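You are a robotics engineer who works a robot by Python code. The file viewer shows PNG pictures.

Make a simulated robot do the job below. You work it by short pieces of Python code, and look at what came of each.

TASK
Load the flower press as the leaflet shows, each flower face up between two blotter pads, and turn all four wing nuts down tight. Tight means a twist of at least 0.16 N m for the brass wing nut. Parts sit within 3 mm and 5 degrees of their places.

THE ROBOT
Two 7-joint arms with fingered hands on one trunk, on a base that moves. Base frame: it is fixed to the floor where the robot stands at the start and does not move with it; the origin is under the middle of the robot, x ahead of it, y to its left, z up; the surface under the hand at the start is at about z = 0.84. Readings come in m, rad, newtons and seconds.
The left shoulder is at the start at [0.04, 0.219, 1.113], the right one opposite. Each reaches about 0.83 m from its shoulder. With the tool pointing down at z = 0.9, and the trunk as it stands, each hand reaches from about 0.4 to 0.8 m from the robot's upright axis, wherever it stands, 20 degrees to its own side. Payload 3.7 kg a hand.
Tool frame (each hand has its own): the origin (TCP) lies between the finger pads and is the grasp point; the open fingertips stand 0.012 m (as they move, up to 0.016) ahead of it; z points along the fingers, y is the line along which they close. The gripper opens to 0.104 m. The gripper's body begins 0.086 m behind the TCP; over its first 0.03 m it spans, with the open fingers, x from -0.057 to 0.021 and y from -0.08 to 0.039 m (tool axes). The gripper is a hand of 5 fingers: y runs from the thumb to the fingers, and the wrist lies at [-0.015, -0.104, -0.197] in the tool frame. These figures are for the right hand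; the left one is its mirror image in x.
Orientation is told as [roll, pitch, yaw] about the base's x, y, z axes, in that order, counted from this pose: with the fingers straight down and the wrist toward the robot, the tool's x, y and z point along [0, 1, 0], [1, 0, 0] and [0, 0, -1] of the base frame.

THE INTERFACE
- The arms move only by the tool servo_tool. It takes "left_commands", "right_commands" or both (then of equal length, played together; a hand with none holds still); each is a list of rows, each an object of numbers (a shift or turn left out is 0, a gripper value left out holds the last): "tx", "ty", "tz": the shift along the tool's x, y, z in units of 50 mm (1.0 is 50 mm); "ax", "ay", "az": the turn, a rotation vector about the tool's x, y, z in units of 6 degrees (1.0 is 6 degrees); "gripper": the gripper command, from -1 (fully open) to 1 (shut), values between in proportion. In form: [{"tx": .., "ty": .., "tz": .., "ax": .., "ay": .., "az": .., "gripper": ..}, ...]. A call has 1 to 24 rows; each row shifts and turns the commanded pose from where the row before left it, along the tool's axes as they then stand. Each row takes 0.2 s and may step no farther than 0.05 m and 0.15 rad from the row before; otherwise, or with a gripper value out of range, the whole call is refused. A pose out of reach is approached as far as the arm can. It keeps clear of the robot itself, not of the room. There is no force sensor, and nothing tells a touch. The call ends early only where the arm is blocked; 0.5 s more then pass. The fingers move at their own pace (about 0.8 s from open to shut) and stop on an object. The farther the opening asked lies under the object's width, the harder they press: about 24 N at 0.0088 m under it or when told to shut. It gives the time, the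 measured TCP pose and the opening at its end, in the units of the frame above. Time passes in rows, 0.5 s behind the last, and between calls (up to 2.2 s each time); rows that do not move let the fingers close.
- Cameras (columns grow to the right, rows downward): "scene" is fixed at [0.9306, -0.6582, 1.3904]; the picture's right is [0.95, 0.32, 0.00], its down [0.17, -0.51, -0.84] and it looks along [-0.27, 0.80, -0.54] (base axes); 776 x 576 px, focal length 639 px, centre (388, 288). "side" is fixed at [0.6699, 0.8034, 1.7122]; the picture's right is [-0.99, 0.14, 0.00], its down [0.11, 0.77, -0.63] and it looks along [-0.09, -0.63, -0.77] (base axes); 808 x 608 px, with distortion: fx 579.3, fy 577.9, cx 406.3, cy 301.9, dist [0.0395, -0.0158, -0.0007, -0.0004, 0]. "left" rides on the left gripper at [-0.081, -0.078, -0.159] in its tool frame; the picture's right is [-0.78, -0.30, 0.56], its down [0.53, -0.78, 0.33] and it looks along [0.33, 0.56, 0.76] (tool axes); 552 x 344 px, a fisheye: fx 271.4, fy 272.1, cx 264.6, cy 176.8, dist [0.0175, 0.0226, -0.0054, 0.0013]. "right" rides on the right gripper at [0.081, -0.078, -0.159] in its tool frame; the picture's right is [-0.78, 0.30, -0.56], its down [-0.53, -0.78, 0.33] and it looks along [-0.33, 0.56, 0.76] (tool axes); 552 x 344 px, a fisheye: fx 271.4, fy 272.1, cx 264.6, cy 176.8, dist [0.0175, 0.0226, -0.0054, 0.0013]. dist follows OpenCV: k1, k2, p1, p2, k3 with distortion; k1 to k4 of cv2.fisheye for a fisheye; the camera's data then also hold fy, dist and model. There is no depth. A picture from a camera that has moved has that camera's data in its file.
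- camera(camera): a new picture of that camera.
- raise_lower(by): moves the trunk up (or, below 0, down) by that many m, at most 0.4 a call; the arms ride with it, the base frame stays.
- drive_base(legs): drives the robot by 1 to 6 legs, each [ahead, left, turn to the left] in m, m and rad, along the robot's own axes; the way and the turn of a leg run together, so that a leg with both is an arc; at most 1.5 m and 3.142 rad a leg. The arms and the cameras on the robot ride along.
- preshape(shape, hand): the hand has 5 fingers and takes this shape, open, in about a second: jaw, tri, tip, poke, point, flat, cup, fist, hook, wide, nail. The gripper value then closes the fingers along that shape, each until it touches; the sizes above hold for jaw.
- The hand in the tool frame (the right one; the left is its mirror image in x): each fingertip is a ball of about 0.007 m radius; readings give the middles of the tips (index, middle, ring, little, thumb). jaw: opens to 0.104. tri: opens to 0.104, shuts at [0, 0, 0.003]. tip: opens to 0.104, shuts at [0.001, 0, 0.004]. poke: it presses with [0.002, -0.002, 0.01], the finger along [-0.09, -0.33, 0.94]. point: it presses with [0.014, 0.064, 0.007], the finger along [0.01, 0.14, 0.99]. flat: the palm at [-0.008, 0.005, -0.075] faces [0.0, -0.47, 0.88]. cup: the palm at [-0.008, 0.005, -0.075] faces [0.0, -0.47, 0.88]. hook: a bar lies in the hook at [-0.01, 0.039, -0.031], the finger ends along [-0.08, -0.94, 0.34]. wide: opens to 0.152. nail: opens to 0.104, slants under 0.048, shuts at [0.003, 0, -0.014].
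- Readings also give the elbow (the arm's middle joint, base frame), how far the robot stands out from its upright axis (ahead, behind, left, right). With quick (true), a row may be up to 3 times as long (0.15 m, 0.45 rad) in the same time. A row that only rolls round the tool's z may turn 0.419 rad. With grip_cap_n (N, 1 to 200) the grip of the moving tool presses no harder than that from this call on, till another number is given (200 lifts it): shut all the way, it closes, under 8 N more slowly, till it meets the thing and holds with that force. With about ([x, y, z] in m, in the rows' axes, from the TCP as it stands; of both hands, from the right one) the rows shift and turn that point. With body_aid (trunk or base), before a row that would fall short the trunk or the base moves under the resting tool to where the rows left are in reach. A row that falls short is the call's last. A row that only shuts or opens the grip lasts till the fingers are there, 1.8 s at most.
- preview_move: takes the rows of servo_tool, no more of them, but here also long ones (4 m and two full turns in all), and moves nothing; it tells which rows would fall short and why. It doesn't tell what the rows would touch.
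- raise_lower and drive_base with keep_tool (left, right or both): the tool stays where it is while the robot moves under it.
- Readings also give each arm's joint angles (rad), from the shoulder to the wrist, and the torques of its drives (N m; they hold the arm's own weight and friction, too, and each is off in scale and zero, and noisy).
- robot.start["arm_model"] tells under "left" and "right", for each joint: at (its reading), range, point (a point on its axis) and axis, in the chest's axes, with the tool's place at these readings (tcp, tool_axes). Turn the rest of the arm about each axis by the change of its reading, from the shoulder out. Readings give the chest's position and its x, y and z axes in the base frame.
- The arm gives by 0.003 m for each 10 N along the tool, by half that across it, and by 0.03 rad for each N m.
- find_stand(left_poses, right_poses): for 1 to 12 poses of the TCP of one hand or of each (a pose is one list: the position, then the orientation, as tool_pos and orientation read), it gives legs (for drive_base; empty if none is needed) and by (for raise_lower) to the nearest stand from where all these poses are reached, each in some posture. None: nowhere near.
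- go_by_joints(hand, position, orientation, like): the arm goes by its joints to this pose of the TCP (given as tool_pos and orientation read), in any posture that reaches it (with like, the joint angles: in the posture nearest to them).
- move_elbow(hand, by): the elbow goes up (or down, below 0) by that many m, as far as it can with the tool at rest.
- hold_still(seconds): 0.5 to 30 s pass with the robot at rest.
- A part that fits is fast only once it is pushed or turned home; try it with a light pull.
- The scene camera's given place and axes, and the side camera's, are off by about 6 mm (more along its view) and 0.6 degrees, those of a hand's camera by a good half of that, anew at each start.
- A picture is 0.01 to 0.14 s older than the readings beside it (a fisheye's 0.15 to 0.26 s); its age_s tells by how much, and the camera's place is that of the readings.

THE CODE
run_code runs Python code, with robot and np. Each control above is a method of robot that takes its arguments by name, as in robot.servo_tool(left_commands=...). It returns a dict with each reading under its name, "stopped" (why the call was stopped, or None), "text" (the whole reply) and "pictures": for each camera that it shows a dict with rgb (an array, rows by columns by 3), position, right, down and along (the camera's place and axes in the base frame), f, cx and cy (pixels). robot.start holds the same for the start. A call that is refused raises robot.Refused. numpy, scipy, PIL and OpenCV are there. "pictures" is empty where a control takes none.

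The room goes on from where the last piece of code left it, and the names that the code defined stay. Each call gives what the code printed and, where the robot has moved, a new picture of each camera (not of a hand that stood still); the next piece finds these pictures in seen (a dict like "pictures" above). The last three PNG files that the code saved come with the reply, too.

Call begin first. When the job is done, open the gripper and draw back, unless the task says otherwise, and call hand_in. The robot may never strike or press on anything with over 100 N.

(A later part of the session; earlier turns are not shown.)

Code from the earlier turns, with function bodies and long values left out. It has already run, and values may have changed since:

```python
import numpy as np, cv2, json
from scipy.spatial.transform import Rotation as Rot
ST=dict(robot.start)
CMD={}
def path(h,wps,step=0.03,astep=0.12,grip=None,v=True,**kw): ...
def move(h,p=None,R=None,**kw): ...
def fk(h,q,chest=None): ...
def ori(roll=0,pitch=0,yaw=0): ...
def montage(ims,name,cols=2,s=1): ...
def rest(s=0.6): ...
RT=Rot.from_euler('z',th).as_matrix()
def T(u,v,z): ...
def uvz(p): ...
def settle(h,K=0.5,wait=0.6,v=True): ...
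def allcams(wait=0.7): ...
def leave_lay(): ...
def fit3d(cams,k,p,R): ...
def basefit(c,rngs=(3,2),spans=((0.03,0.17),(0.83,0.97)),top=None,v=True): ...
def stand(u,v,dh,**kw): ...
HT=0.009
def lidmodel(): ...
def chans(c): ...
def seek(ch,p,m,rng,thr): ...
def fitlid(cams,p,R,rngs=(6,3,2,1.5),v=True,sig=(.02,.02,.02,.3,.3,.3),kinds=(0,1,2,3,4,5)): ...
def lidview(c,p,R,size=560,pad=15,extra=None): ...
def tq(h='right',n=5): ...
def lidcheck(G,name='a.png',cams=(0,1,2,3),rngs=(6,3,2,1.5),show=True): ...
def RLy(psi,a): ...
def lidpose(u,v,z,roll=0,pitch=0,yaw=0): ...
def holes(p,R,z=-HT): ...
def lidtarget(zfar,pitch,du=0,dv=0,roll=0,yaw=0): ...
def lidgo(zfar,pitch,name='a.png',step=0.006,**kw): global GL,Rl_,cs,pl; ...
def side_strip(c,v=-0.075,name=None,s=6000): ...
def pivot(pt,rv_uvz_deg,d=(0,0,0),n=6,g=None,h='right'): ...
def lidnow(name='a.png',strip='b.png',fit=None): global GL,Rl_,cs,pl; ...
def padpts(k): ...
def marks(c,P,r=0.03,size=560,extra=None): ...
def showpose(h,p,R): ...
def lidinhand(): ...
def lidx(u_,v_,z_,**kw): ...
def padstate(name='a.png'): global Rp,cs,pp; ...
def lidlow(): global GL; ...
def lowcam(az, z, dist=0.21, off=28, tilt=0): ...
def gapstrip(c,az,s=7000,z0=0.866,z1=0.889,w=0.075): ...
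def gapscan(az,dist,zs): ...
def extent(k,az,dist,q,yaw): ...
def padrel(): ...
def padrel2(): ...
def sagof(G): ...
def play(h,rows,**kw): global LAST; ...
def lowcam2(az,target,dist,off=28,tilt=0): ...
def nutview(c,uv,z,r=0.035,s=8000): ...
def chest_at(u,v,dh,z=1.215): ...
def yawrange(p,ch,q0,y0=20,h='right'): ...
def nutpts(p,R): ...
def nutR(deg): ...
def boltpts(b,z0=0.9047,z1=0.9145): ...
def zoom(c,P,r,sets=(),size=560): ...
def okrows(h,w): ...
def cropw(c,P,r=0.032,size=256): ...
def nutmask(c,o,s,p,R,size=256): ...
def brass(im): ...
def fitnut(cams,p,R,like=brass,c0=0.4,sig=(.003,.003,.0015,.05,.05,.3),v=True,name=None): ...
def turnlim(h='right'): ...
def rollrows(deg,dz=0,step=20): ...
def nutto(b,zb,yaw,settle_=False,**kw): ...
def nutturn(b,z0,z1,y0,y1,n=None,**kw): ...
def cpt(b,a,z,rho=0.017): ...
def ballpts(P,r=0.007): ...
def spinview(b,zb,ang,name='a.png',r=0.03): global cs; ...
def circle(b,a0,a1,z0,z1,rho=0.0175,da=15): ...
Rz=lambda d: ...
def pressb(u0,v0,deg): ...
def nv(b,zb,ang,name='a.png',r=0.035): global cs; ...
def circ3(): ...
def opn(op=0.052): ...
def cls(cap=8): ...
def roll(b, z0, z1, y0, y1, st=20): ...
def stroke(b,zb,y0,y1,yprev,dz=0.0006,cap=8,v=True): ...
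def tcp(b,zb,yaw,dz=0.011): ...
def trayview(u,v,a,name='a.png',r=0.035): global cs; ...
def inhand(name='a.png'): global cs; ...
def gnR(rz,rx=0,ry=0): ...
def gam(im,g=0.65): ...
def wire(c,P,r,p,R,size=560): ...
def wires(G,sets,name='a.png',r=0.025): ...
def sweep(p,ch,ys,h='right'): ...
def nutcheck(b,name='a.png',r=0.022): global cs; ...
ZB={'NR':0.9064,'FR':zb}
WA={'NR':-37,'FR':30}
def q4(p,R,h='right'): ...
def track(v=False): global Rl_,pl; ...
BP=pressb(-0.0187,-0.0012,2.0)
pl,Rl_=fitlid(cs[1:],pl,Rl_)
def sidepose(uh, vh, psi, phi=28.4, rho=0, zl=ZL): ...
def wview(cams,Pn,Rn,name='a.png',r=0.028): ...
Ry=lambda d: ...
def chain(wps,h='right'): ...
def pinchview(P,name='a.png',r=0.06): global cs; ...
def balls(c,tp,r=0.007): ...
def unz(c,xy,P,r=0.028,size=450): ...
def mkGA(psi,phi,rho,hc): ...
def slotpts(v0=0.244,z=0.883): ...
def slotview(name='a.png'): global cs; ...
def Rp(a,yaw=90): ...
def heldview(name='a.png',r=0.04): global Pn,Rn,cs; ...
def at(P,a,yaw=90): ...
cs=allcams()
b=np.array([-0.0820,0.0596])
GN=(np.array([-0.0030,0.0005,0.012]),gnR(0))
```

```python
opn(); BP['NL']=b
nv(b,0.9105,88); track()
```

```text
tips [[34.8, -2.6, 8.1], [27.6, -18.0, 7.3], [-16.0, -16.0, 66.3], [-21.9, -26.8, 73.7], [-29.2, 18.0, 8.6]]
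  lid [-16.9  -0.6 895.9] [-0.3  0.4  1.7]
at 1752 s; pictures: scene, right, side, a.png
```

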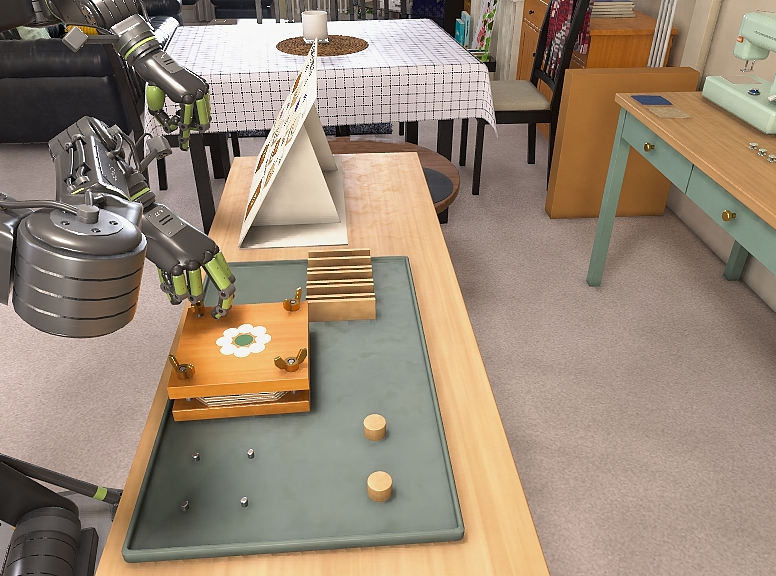

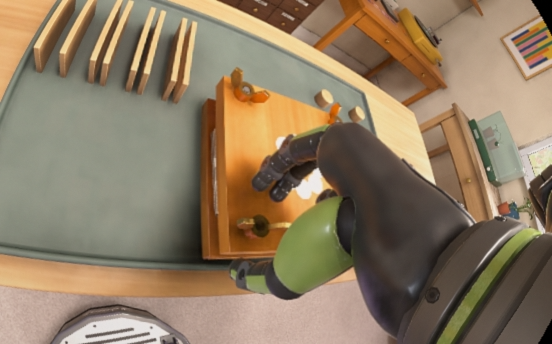

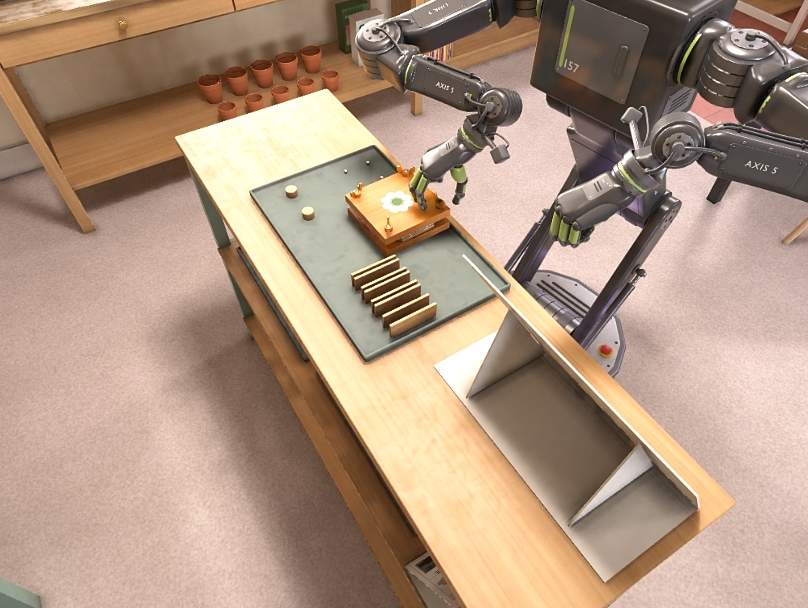

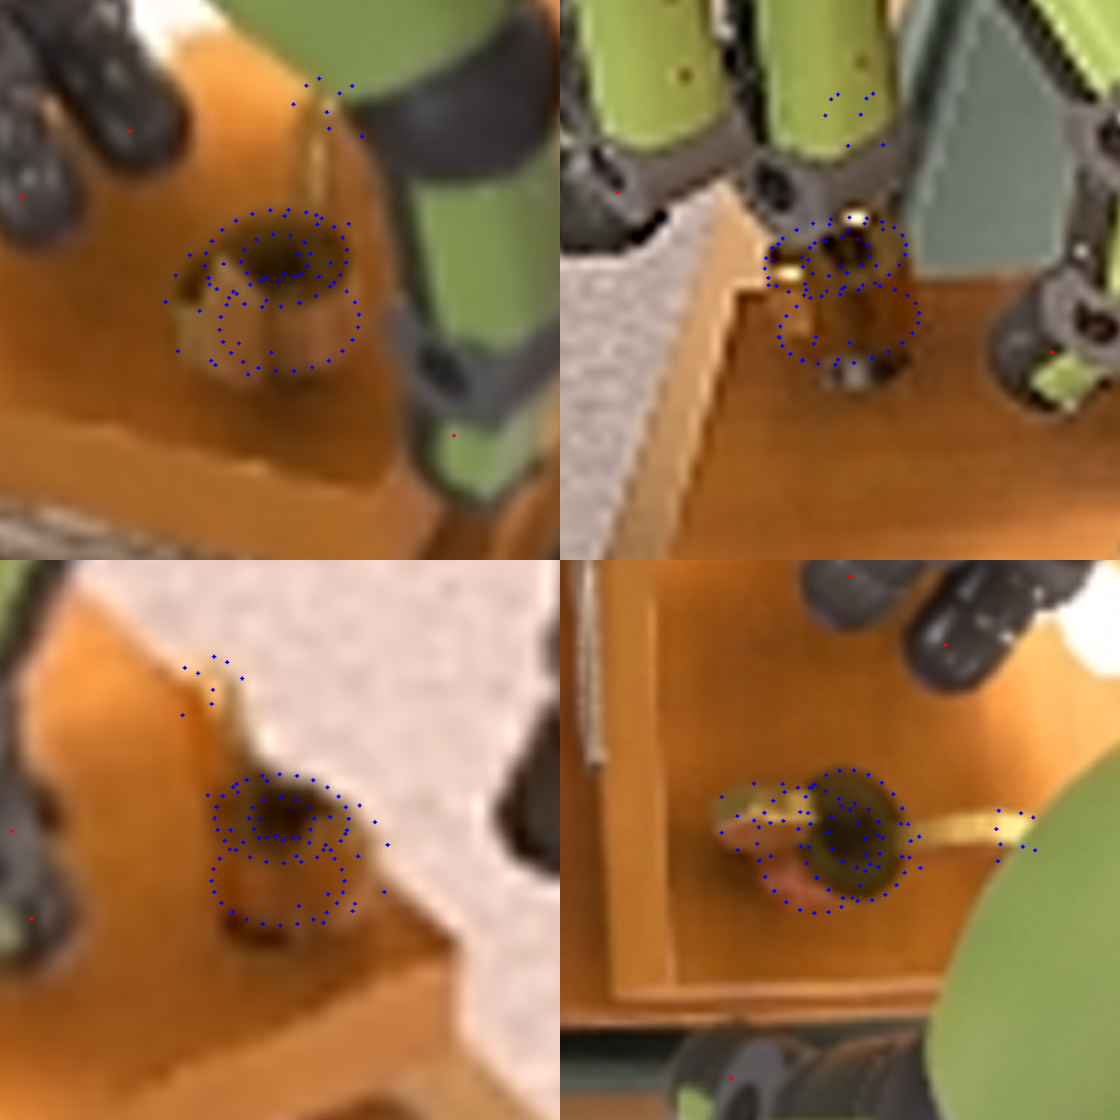

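```python
zb=0.9103; yprev=-25
for k in range(3):
    if not stroke(b,zb,183,-12,yprev): break
    zb-=0.00062; yprev=-12
    if not track(): break
nv(b,zb,93); print(zb)
```

```text
right est [-81.8  58.8 921. ] err uvz [ 0.2 -0.8 -0.3] [0.27 0.03 0.18]
op 0.0091 0.0082 tq [-0.78, -0.93, -0.03] [[8.8, 9.1, 4.0], [-7.9, 10.5, 3.2], [-0.1, -13.2, 3.1]]
  lid [-16.6  -1.  896.2] [-0.3  0.4  1.6]
right est [-81.3  61.  922.7] err uvz [0.7 1.4 2. ] [-0.13  0.17 -0.14]
op 0.009 0.008 tq [-0.63, -0.43, 0.07] [[7.7, 9.5, 4.3], [-8.4, 9.9, 3.8], [-0.2, -13.5, 2.9]]
  lid [-17.4  -1.  895.7] [-0.4  0.4  2. ]
right est [-81.2  58.7 920.9] err uvz [ 0.8 -0.9  0.8] [-0.09  0.09  0.04]
op 0.0083 0.0065 tq [-0.49, -0.6, -0.04] [[8.5, 9.6, 4.6], [-7.6, 10.9, 4.2], [-0.2, -12.7, 3.7]]
  lid [-17.3  -0.9 896.1] [-0.5  0.7  2.2]
tips [[32.2, 1.9, 8.4], [28.6, -15.2, 8.8], [-13.8, -23.8, 68.6], [-17.6, -35.2, 75.0], [-34.7, 6.1, 10.4]]
0.9084400000000001
at 1787 s; pictures: scene, right, side, a.png
```

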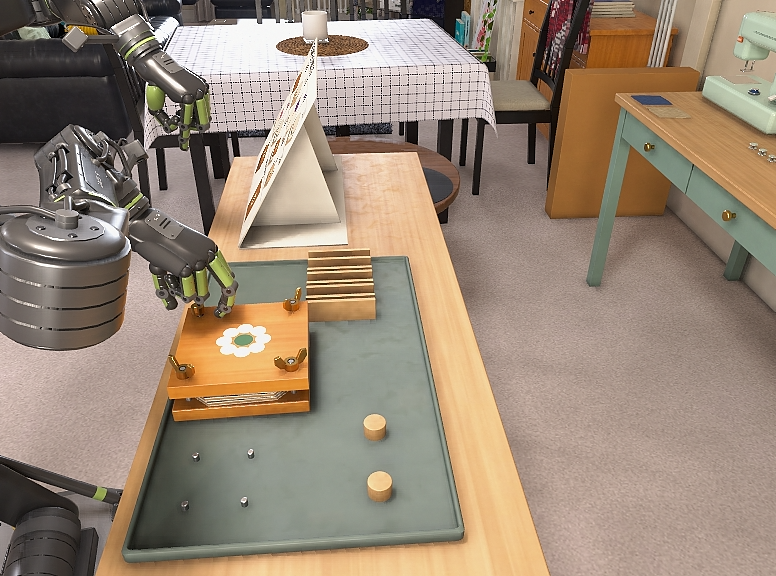

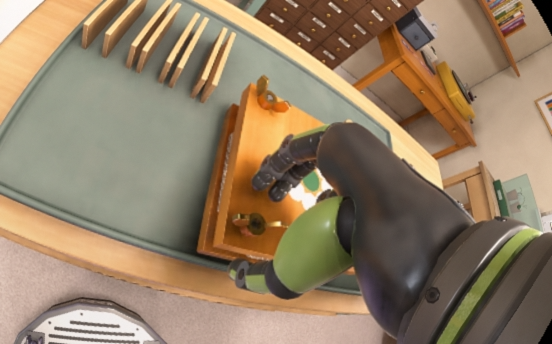

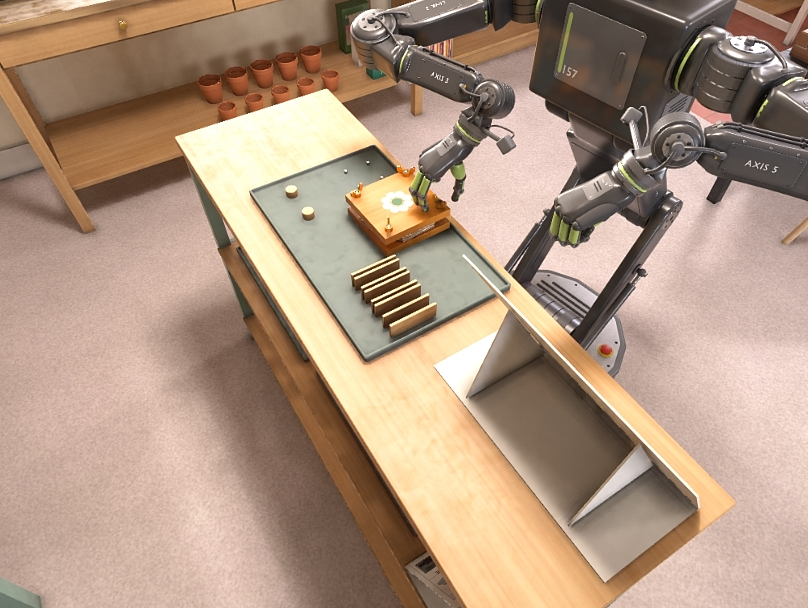

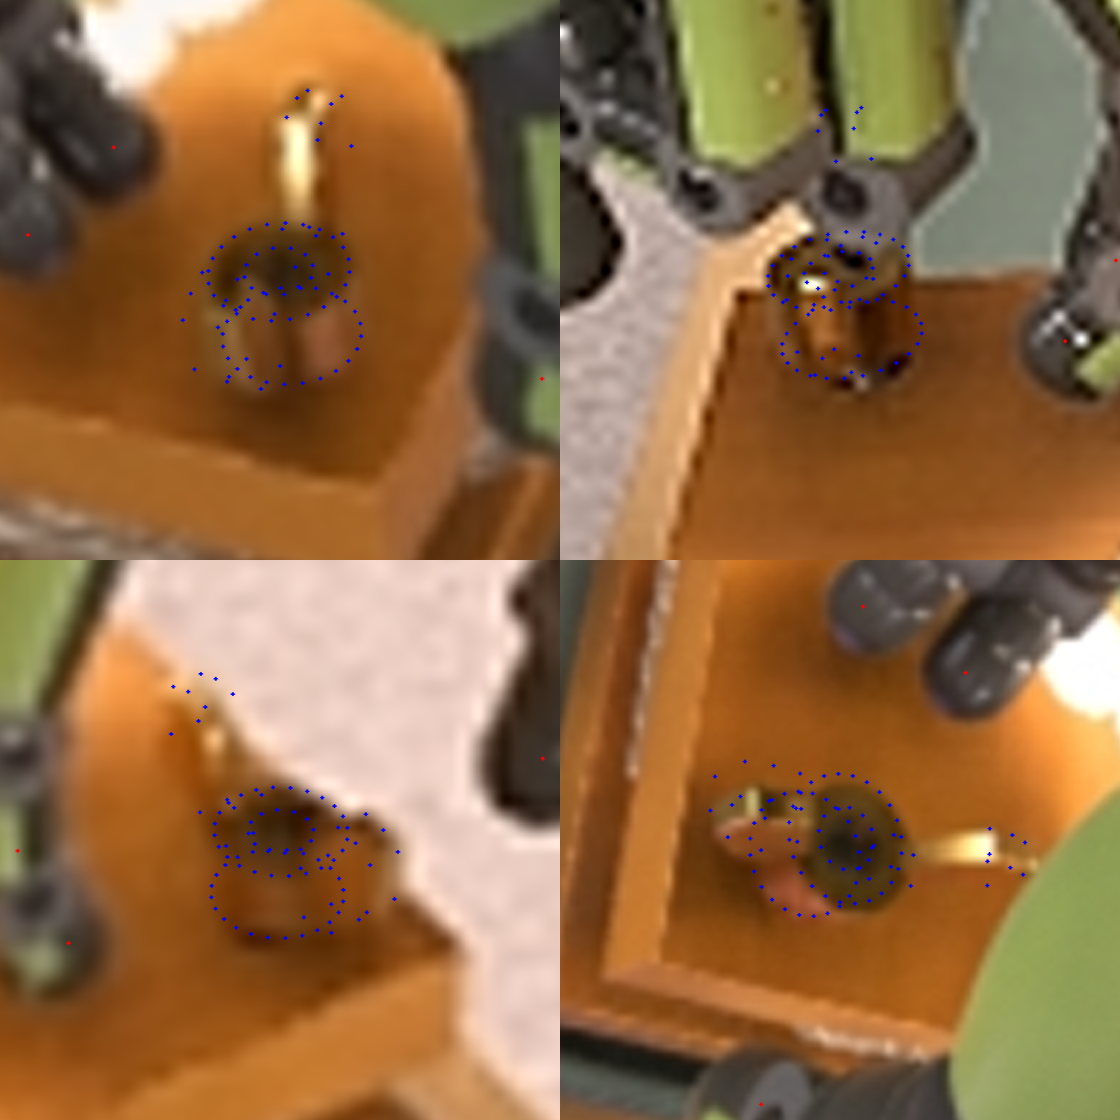

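```python
for k in range(3):
    if not stroke(b,zb,185,-12,yprev): break
    zb-=0.00062; yprev=-12
    if not track(): break
nv(b,zb,97); print(zb)
```

```text
right est [-81.3  59.  920.9] err uvz [ 0.7 -0.6  1.4] [ 0.22  0.03 -0.04]
op 0.0069 0.0073 tq [-0.5, -0.71, 0.04] [[9.2, 9.8, 3.6], [-7.4, 10.8, 4.9], [0.3, -13.0, 3.1]]
  lid [-17.6  -0.9 895.8] [-0.4  0.4  2. ]
right est [-82.2  59.3 920. ] err uvz [-0.2 -0.3  1.1] [ 0.   -0.01  0.01]
op 0.0072 0.0064 tq [-0.55, -0.76, 0.09] [[8.9, 9.9, 5.2], [-9.0, 10.2, 3.8], [0.0, -13.0, 3.8]]
  lid [-17.4  -1.1 896.1] [-0.4  0.5  1.8]
right est [-81.9  60.1 920.1] err uvz [0.1 0.5 1.9] [0.17 0.08 0.15]
op 0.0103 0.0091 tq [-0.29, -0.53, 0.04] [[9.1, 7.8, 4.4], [-9.3, 9.8, 4.4], [0.5, -14.5, 3.1]]
  lid [-17.6  -1.2 896. ] [-0.4  0.4  2.1]
tips [[32.9, 3.0, 9.2], [29.4, -14.7, 9.6], [-12.7, -21.6, 68.2], [-16.1, -32.0, 74.7], [-34.4, 8.1, 10.2]]
0.9065800000000003
at 1822 s; pictures: scene, side, a.png
```

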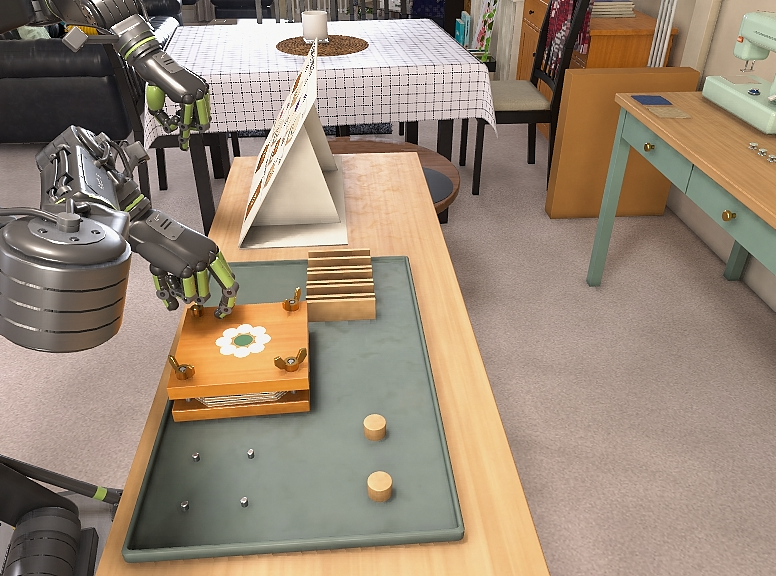

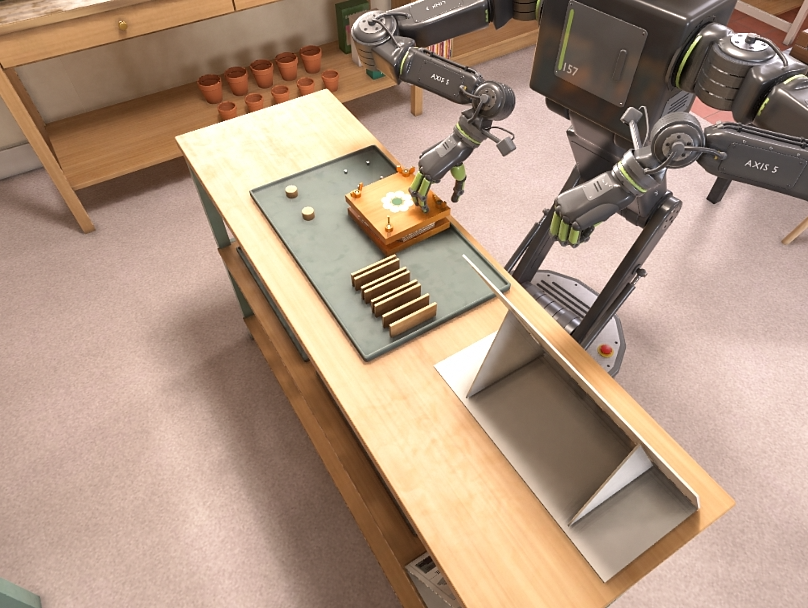

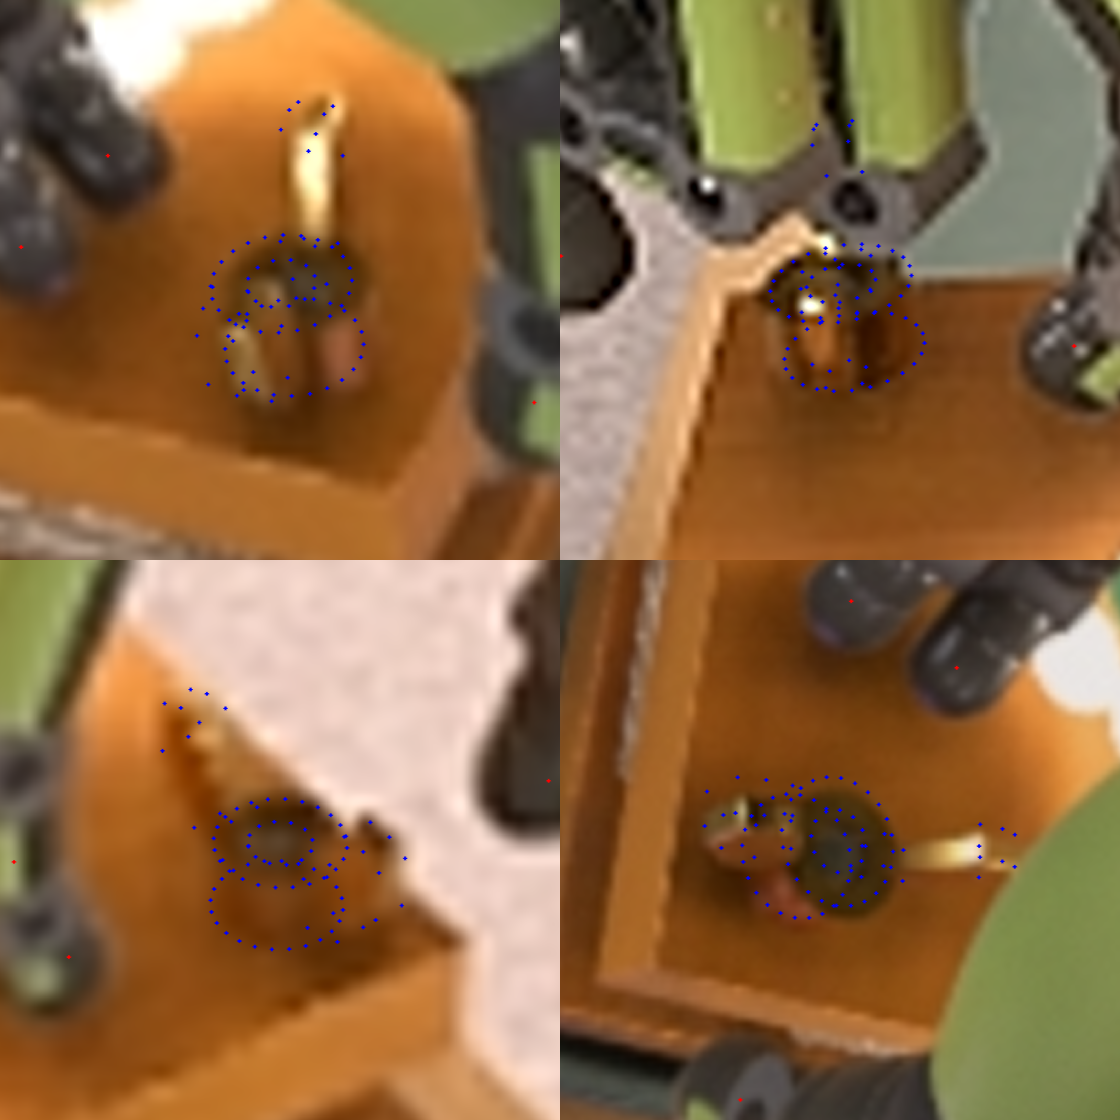

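```python
print(HT,ZB,WA)
m=robot.start['arm_model']['right']; Ra=np.array(m['tool_axes']); print(Ra)
for k in(4,5,6):
    print(k,np.array(m['axis'][k])@Ra.T,(np.array(m['point'][k])-m['tcp'])@Ra.T, m['range'][k])
X=[]
for k in range(12):
    rest(0.5); X.append(ST['right_joint torques'])
X=np.array(X); print(X.mean(0).round(3),X.std(0).round(3)); print(X[:,6])
```

```text
0.009 {'NR': 0.9064, 'FR': 0.9063800000000003, 'FL': 0.9061600000000003} {'NR': -37, 'FR': 30, 'FL': 58}
[[ 0.      1.     -0.0002]
 [ 1.      0.      0.0034]
 [ 0.0034 -0.0002 -1.    ]]
4 [ 0.7349  0.2105 -0.6447] [-0.1613 -0.1464 -0.0689] [-2.86234, 2.86234]
5 [ 0.6034 -0.6368  0.4799] [-0.0149 -0.1044 -0.1973] [-2.00713, 2.00713]
6 [-0.      0.6018  0.7987] [-0.0149 -0.0714 -0.1533] [-3.00197, 3.00197]
[12.811  0.236  4.58   2.448 -0.488 -0.413  0.009] [0.206 0.174 0.21  0.112 0.028 0.022 0.026]
[ 0.02  0.04  0.01  0.02  0.    0.01  0.   -0.03 -0.03  0.04 -0.02  0.05]
at 1828 s; pictures: scene, side
```

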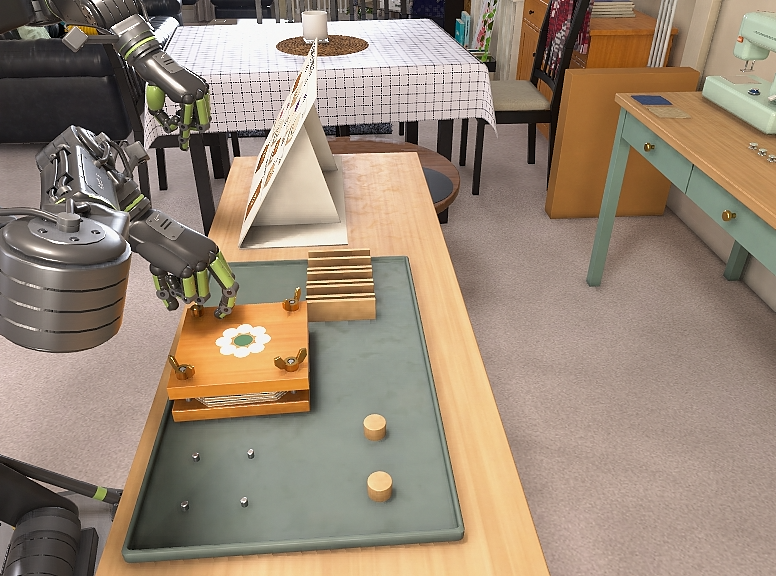

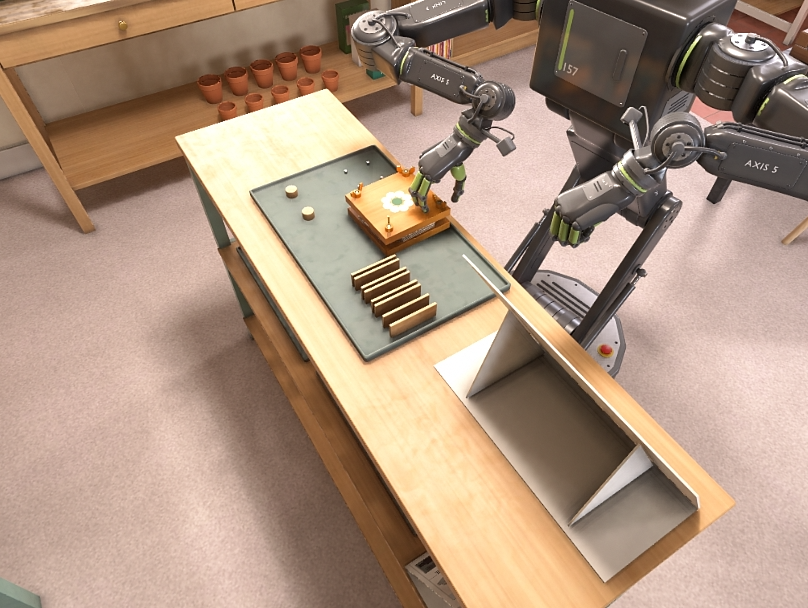

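```python
SIG=np.array([0.3,0.3,0.3,0.2,0.05,0.05,0.025])
def wrench(dt):
    p,Rt,pts,axs=fk('right',np.array(ST['right_joint angles'])); P=p+Rt[:,2]*0.003
    J=np.c_[np.cross(axs,P-pts)@Rt,axs@Rt]   # torque per tool-frame wrench that the hand exerts
    pr=np.array([5,5,5,0.1,0.1,2.]); A=np.r_[J/SIG[:,None],np.diag(1/pr)]; C=np.linalg.inv(A.T@A)
    w=C@A.T@np.r_[dt/SIG,np.zeros(6)]; return w,np.sqrt(C[5,5])
def lidstate():
    global pl,Rl_,cs
    cs=allcams(0); pl,Rl_=fitlid(cs[1:],pl,Rl_,v=False); return uvz(pl)*1e3,np.degrees(Rot.from_matrix(RT.T@Rl_).as_euler('xyz'))
def handcrop(c,lab=''):
    pt,Rt=c['te']; im=gam(zoom(c,pt+Rt@np.array([0,0,0.002]),0.03,[],300),0.75).copy(); cv2.putText(im,lab,(5,22),0,0.7,(255,255,0),2); return im
LOG=[]
def tstroke(n,y0,y1,yprev,st=15,cap=8,thr=0.2,rel=True):
    global YP
    b=BP[n]; zb=ZB[n]
    if abs(yprev-y0)>0.1 and not roll(b,zb,zb,yprev,y0): return False
    move('right',*tcp(b,zb,y0),v=False); settle('right',0.6,0.5,v=False); move('right',*tcp(b,zb,y0),v=False); settle('right',0.3,0.5)
    l0,e0=lidstate(); t0=tq(n=3)[0]; print('open  t7 %.2f'%t0[6],l0.round(1),e0.round(1))
    cls(cap); y=y0; ims=[]; why='end'
    while y>y1+0.1:
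        yn=max(y1,y-st); roll(b,zb,zb-0.00125*(y-yn)/360,y,yn,8); y=yn
        t=tq(n=3)[0]; l,e=lidstate(); ims.append(handcrop(cs[3],'%d'%y))
        ye=np.degrees(Rot.from_matrix(CMD['right'][1].T@cs[3]['te'][1]).as_rotvec())[2]
        print('y %4d t567'%y,t[4:].round(2),'yawerr %.1f'%ye,'op',ST['right_opening'],'tips y',(np.array(ST['right_fingertips'])[[0,1,4],1]*1e3).round(1),'lid',l.round(1),e.round(1))
        if abs(e[2]-e0[2])>1.0 or np.linalg.norm(l[:2]-l0[:2])>2.5: why='press moves'; break
        if t[6]-t0[6]>thr: why='torque'; break
    YP=y
    if rel:
        t1=tq(n=6)[0]; opn(); t2=tq(n=6)[0]; w,s=wrench(t1-t2); print('dtau',(t1-t2).round(2),'wrench',w.round(2),'+-%.2f'%s)
        l,e=lidstate(); ims.append(handcrop(cs[3],'open')); print('lid',l.round(1),e.round(1))
    montage(ims,'s.png',cols=5); print(why); return why
BP['NL']=np.array([-0.0830,0.0592]); ZB['NL']=0.9066
tstroke('NL',186,-9,-12)
```

```text
right est [-84.3  58.4 918.4] err uvz [-1.3 -0.8  0.8] [-0.2  -0.25  0.03]
open  t7 -0.01 [-17.6  -0.3 895.5] [-0.4  0.3  2. ]
y  171 t567 [ 0.54  0.22 -0.06] yawerr 0.0 op 0.0085 tips y [  5.9  10.2 -15.3] lid [-17.3  -0.5 895.7] [-0.3 -0.1  1.6]
y  156 t567 [ 0.76 -0.38  0.03] yawerr -0.0 op 0.0066 tips y [  5.9  10.2 -14.8] lid [-17.2  -0.3 895.7] [-0.3  0.1  1.7]
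y  141 t567 [ 0.28 -0.16  0.01] yawerr -0.2 op 0.0062 tips y [  5.9  10.6 -14.3] lid [-17.3  -0.4 895.8] [-0.3  0.1  1.7]
y  126 t567 [ 0.08 -0.06 -0.02] yawerr 0.1 op 0.0063 tips y [  5.9  10.6 -14.3] lid [-17.1  -0.7 895.9] [-0.3  0.3  2.1]
y  111 t567 [ 0.13  0.13 -0.03] yawerr -0.1 op 0.0073 tips y [  5.9  10.1 -14. ] lid [-17.1  -0.6 895.9] [-0.3  0.2  1.9]
y   96 t567 [-0.14  0.39 -0.09] yawerr 0.1 op 0.0074 tips y [  5.   10.1 -14. ] lid [-17.   -1.6 896.2] [-0.5  0.4  2. ]
y   81 t567 [-0.21  0.19 -0.1 ] yawerr -0.1 op 0.0073 tips y [  5.   10.1 -14. ] lid [-16.7  -2.1 896.5] [-0.7  0.6  2.2]
y   66 t567 [-0.42  0.06 -0.1 ] yawerr -0.2 op 0.0085 tips y [  5.1   8.7 -14.9] lid [-16.1  -3.2 896.4] [-0.4  0.7  2.7]
dtau [ 0.52  0.8  -0.13 -1.18 -0.33 -0.53 -0.11] wrench [-2.62 -1.07  0.26  0.03 -0.01  0.  ] +-0.06
lid [-16.3  -3.  896. ] [-0.4  0.6  2.8]
press moves
at 1864 s; pictures: scene, right, side, s.png
```

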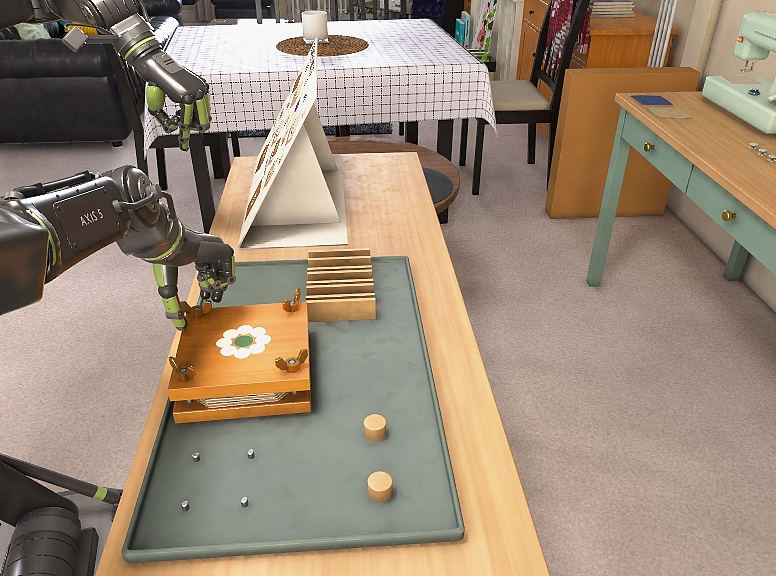

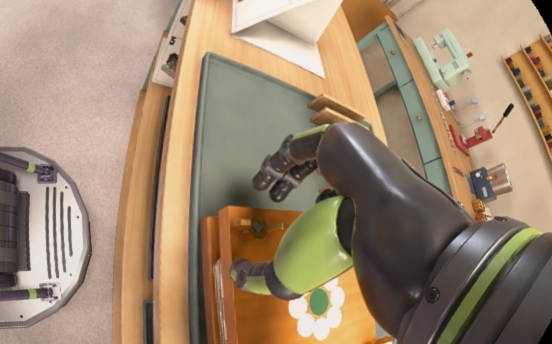

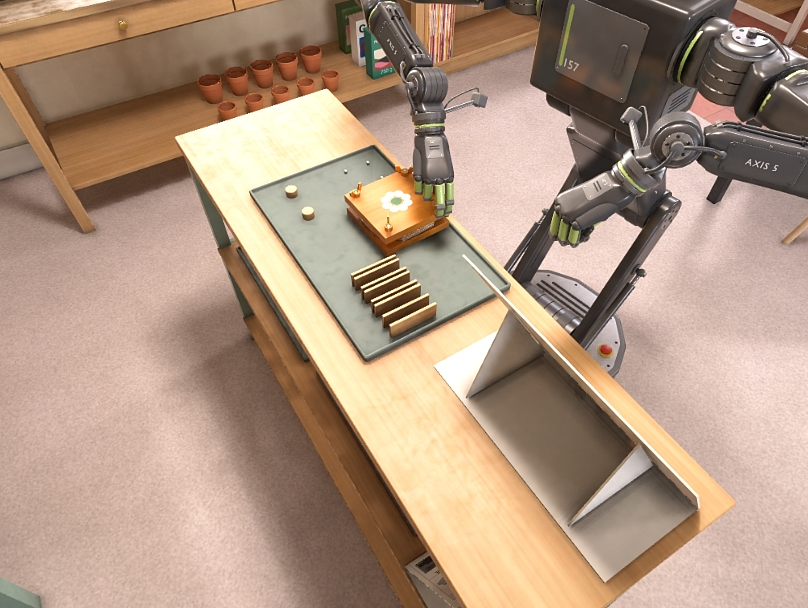

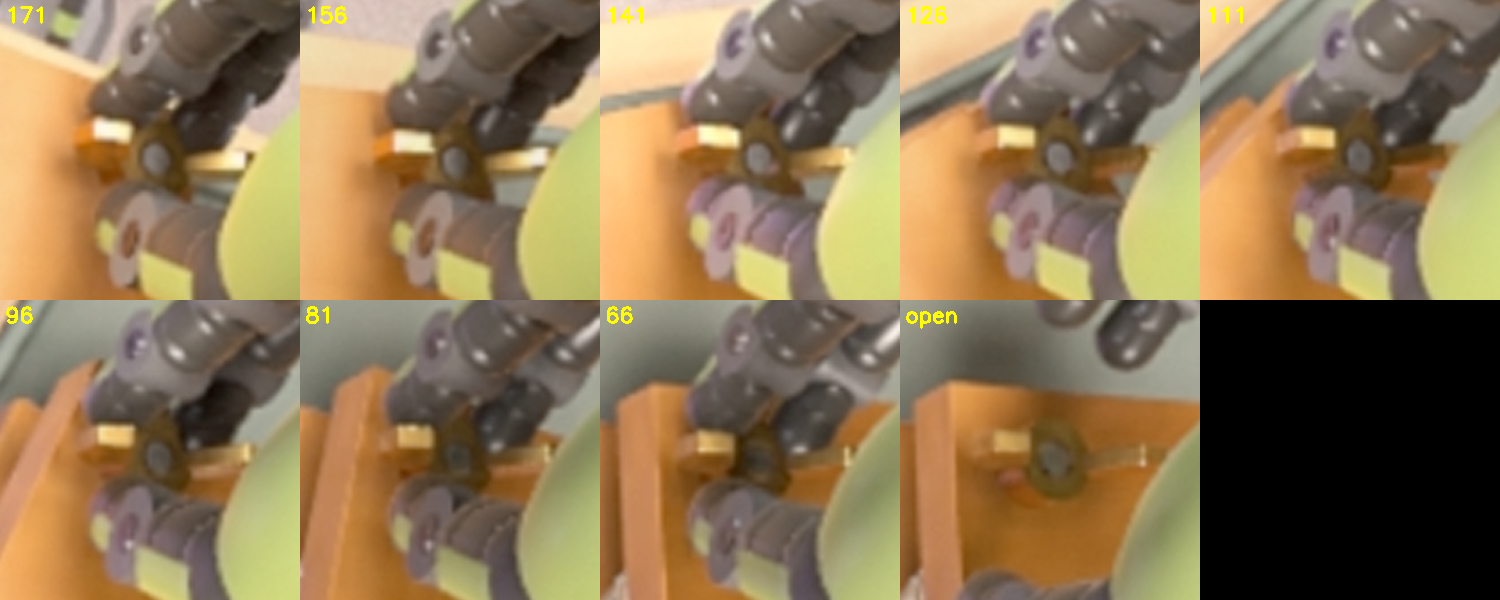

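```python
SG={'FR':(1,-1),'FL':(1,1),'NR':(-1,-1),'NL':(-1,1)}
def updBP(l,e,off=(-1.2,0.3)):
    a=np.radians(e[2]); M=np.array([[np.cos(a),-np.sin(a)],[np.sin(a),np.cos(a)]])
    for n,s in SG.items(): BP[n]=(l[:2]+np.array(off)+M@(62*np.array(s)))/1e3
def t2(n,y0,y1,st=45,cap=8,thr=0.2,rel=True,mv=1.2,ntq=3):
    global YP
    b=BP[n]; zb=ZB[n]
    if abs(YP-y0)>0.1 and not roll(b,zb,zb,YP,y0): return False
    move('right',*tcp(b,zb,y0),v=False); settle('right',0.6,0.5,v=False); move('right',*tcp(b,zb,y0),v=False); settle('right',0.3,0.5,v=False)
    l0,e0=lidstate(); pt,Rt=cs[3]['te']; Pb=T(*b,tcp(b,zb,y0)[0][2]); G=Rt.T@(Pb-pt); G[2]=0
    t0=tq(n=3)[0]; print(n,'open t7 %.2f'%t0[6],l0.round(1),e0.round(1),'G',(G*1e3).round(1)); ims=[handcrop(cs[3],'start')]
    cls(cap); y=y0; why='end'
    while y>y1+0.1:
        yn=max(y1,y-st); k=int(np.ceil((y-yn)/8)); w=[]
        for j in range(1,k+1):
            yy=y+(yn-y)*j/k; R=ori(0,0,yy); w.append((Pb-R@G,R))
        if not path('right',w,astep=0.145,v=False): why='stopped'; break
        y=yn; t=tq(n=ntq)[0]; l,e=lidstate(); ims.append(handcrop(cs[3],'%d'%y)); pt,Rt=cs[3]['te']; p,R=CMD['right']
        ye=np.degrees(Rot.from_matrix(R.T@Rt).as_rotvec())[2]; er=pt-p; er[2]=0; CMD['right']=(p+0.5*er,R)
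        print('y %4d t567'%y,t[4:].round(2),'yawerr %.1f'%ye,'err',(RT.T@er*1e3)[:2].round(1),'tips y',(np.array(ST['right_fingertips'])[[0,1,4],1]*1e3).round(1),'lid',l.round(1),e.round(1))
        if abs(e[2]-e0[2])>mv or np.linalg.norm(l[:2]-l0[:2])>3: why='press moves'; break
        if t[6]-t0[6]>thr: why='torque'; break
    YP=y
    if rel:
        t1=tq(n=6)[0]; opn(); t2_=tq(n=6)[0]; w,s=wrench(t1-t2_); print('dtau',(t1-t2_).round(2),'wrench',w.round(2),'+-%.2f'%s)
        l,e=lidstate(); ims.append(handcrop(cs[3],'open')); print('lid',l.round(1),e.round(1)); updBP(l,e)
    montage(ims,'s.png',cols=min(6,len(ims))); print(why); return why
l,e=lidstate(); updBP(l,e); print(l,e,BP)
ZB['NL']=0.9062
nv(BP['NL'],ZB['NL'],66+112)
```

```text
[-16.3148  -3.0027 896.053 ] [-0.361   0.6558  2.8663] {'FR': array([ 0.0475, -0.0615]), 'FL': array([0.0413, 0.0623]), 'NR': array([-0.0763, -0.0677]), 'NL': array([-0.0825,  0.0561])}
tips [[5.2, 35.7, 7.6], [21.1, 28.5, 7.4], [18.8, -14.0, 68.1], [29.0, -19.7, 74.3], [-15.2, -28.6, 9.2]]
at 1864 s; pictures: scene, side, a.png
```

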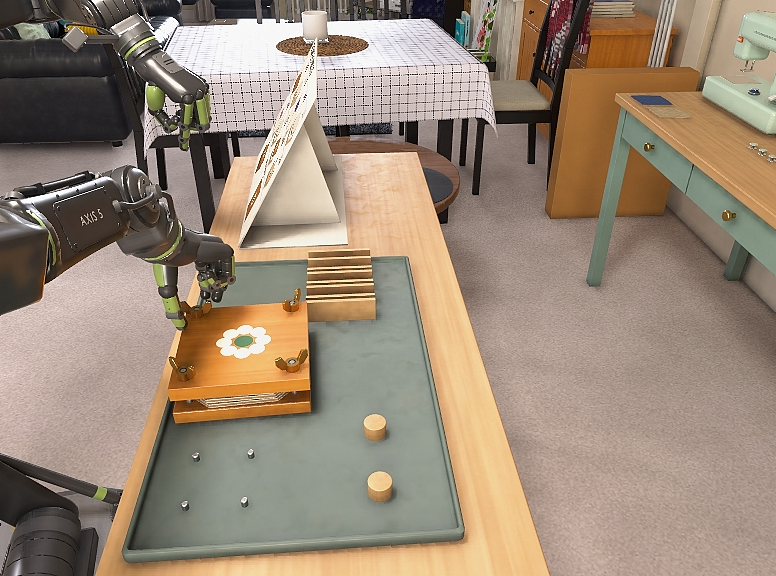

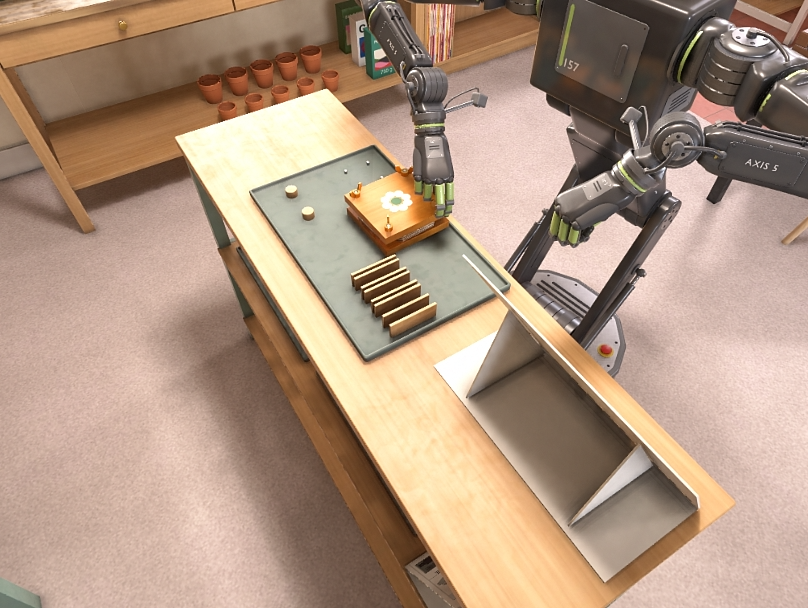

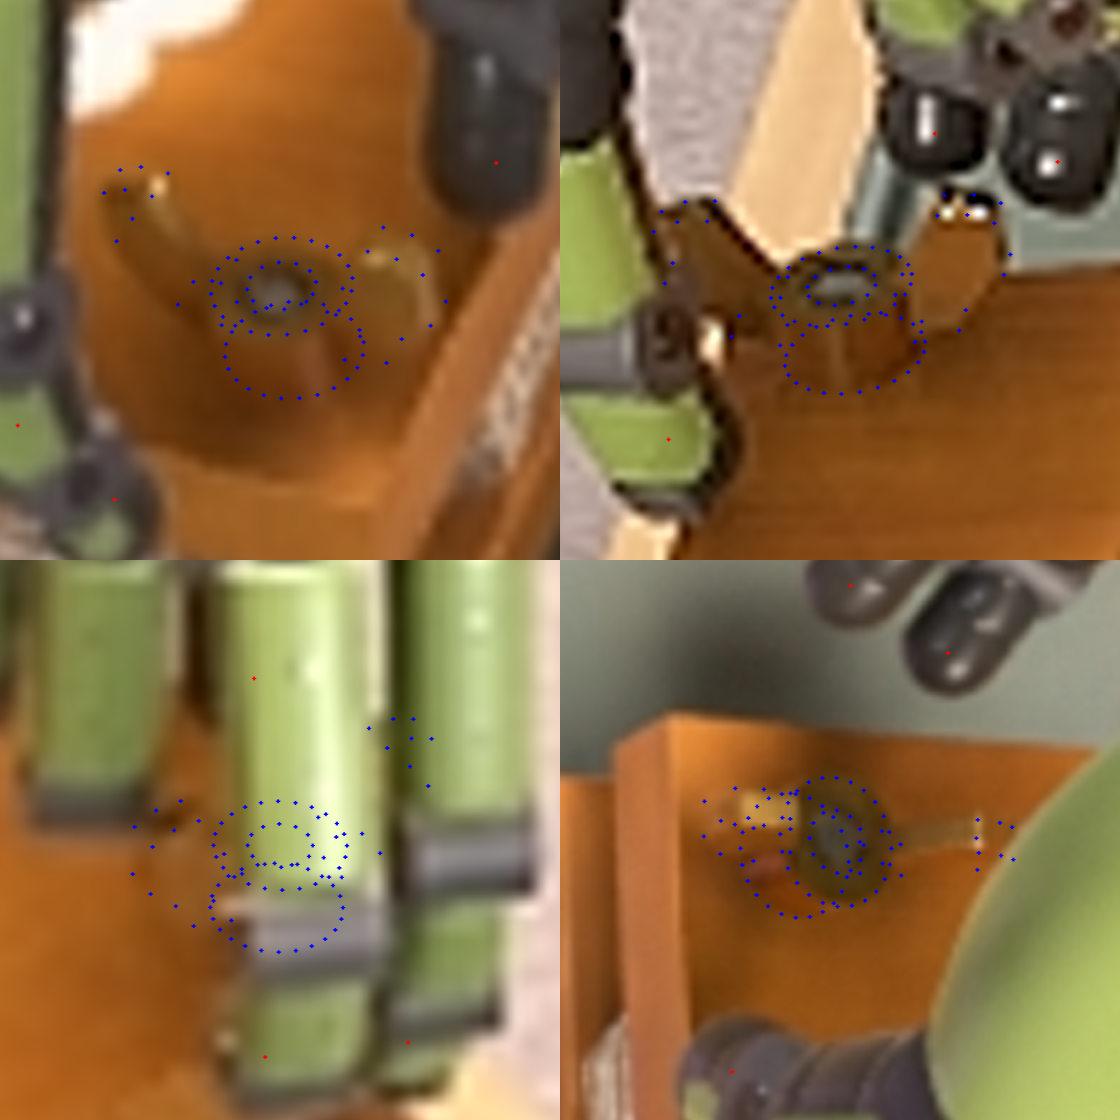

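```python
YP=66
r=t2('NL',78,-42,st=40)
```

```text
NL open t7 0.02 [-16.2  -2.9 896.1] [-0.4  0.4  2.6] G [0.2 0.1 0. ]
y   38 t567 [-0.41  0.11  0.01] yawerr -0.3 err [0.3 1. ] tips y [  8.8   8.5 -15.2] lid [-17.5  -2.1 895.9] [-0.5  0.2  2.3]
y   -2 t567 [-0.5  -0.49  0.01] yawerr -0.1 err [-0.1 -0. ] tips y [  9.4   9.8 -13.3] lid [-17.5  -2.7 896.1] [-0.3  0.5  2.4]
y  -42 t567 [ 0.91 -0.76 -0.02] yawerr -0.2 err [1.8 2.6] tips y [  8.5  13.8 -13.1] lid [-18.8  -2.4 895.9] [-0.6  0.2  2.8]
dtau [-1.78  0.08 -0.96  0.76  1.07 -0.12 -0.06] wrench [-4.2  -1.92  1.01 -0.   -0.02  0.17] +-0.06
lid [-18.6  -3.1 896.2] [-0.3  0.3  3.2]
end
at 1888 s; pictures: scene, right, side, s.png
```

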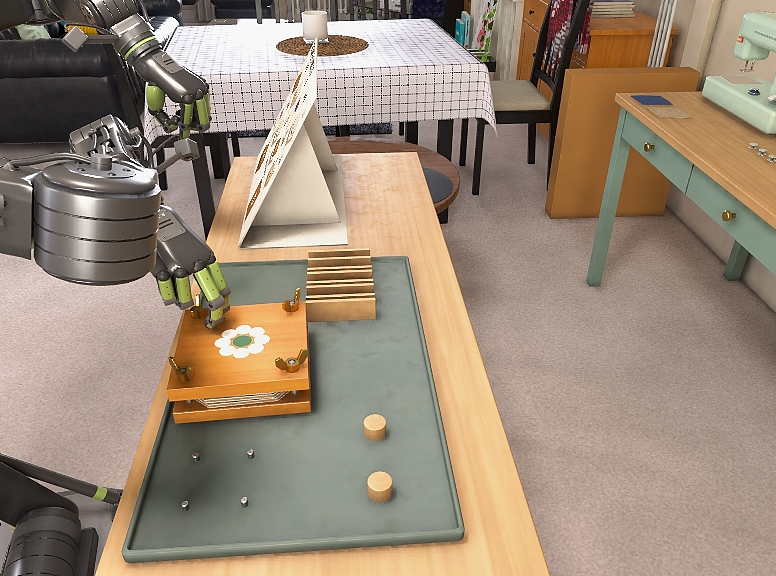

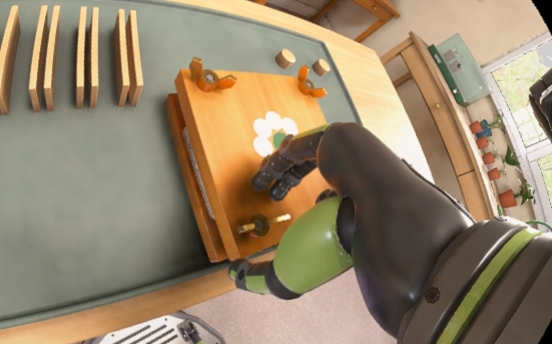

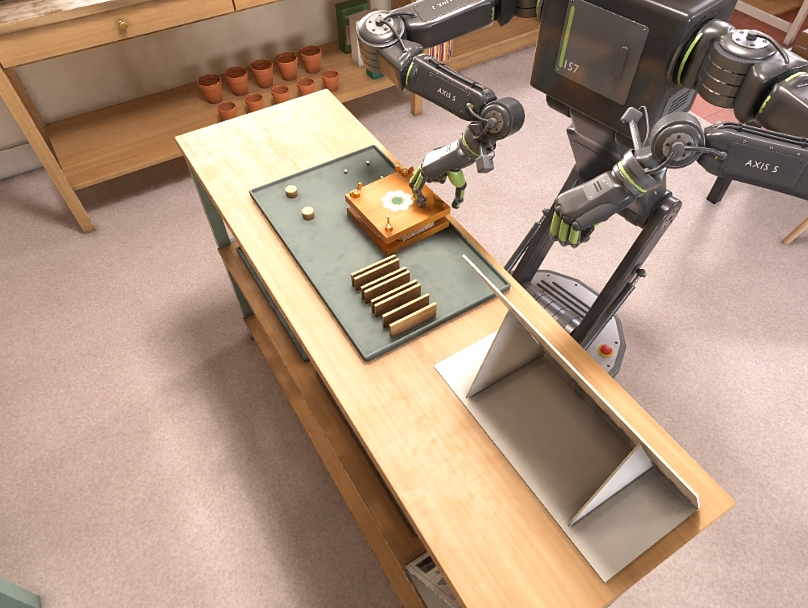

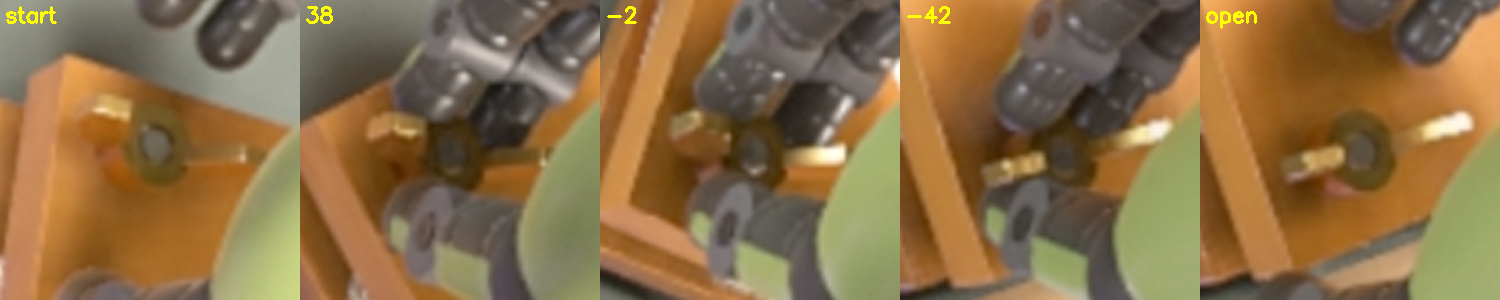

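```python
WA['NL']=93
def gonut(n,yaw):
    global YP
    p,R=CMD['right']; u,v,_=uvz(p); b=BP[n]; k=int(np.ceil(abs(yaw-YP)/60))+1
    w=[(T(u,v,0.955),ori(0,0,YP))]+[(T(u+(b[0]-u)*j/k,v+(b[1]-v)*j/k,0.958),ori(0,0,YP+(yaw-YP)*j/k)) for j in range(1,k+1)]
    if not okrows('right',w+[tcp(b,ZB[n],yaw)]): return False
    if not path('right',w,v=False): return False
    settle('right',0.7,v=False); move('right',T(*b,0.94),ori(0,0,yaw),v=False); settle('right',0.6,v=False)
    move('right',*tcp(b,ZB[n],yaw),step=0.008,v=False); settle('right',0.5); YP=yaw; return True
if gonut('FR',111):
    l,e=lidstate(); updBP(l,e); print(l,e)
    nv(BP['FR'],ZB['FR'],31)
```

```text
right est [ 44.4 -62.  917.2] err uvz [-1.2 -0.7 -0.1] [-0.13  0.21 -0.2 ]
[-18.4249  -2.4299 895.7866] [-0.4181 -0.0572  3.1623]
tips [[-21.7, 26.3, 7.0], [-4.2, 32.3, 6.4], [24.9, 1.7, 67.6], [35.6, 3.8, 72.9], [10.7, -34.1, 8.3]]
at 1898 s; pictures: scene, right, side, a.png
```

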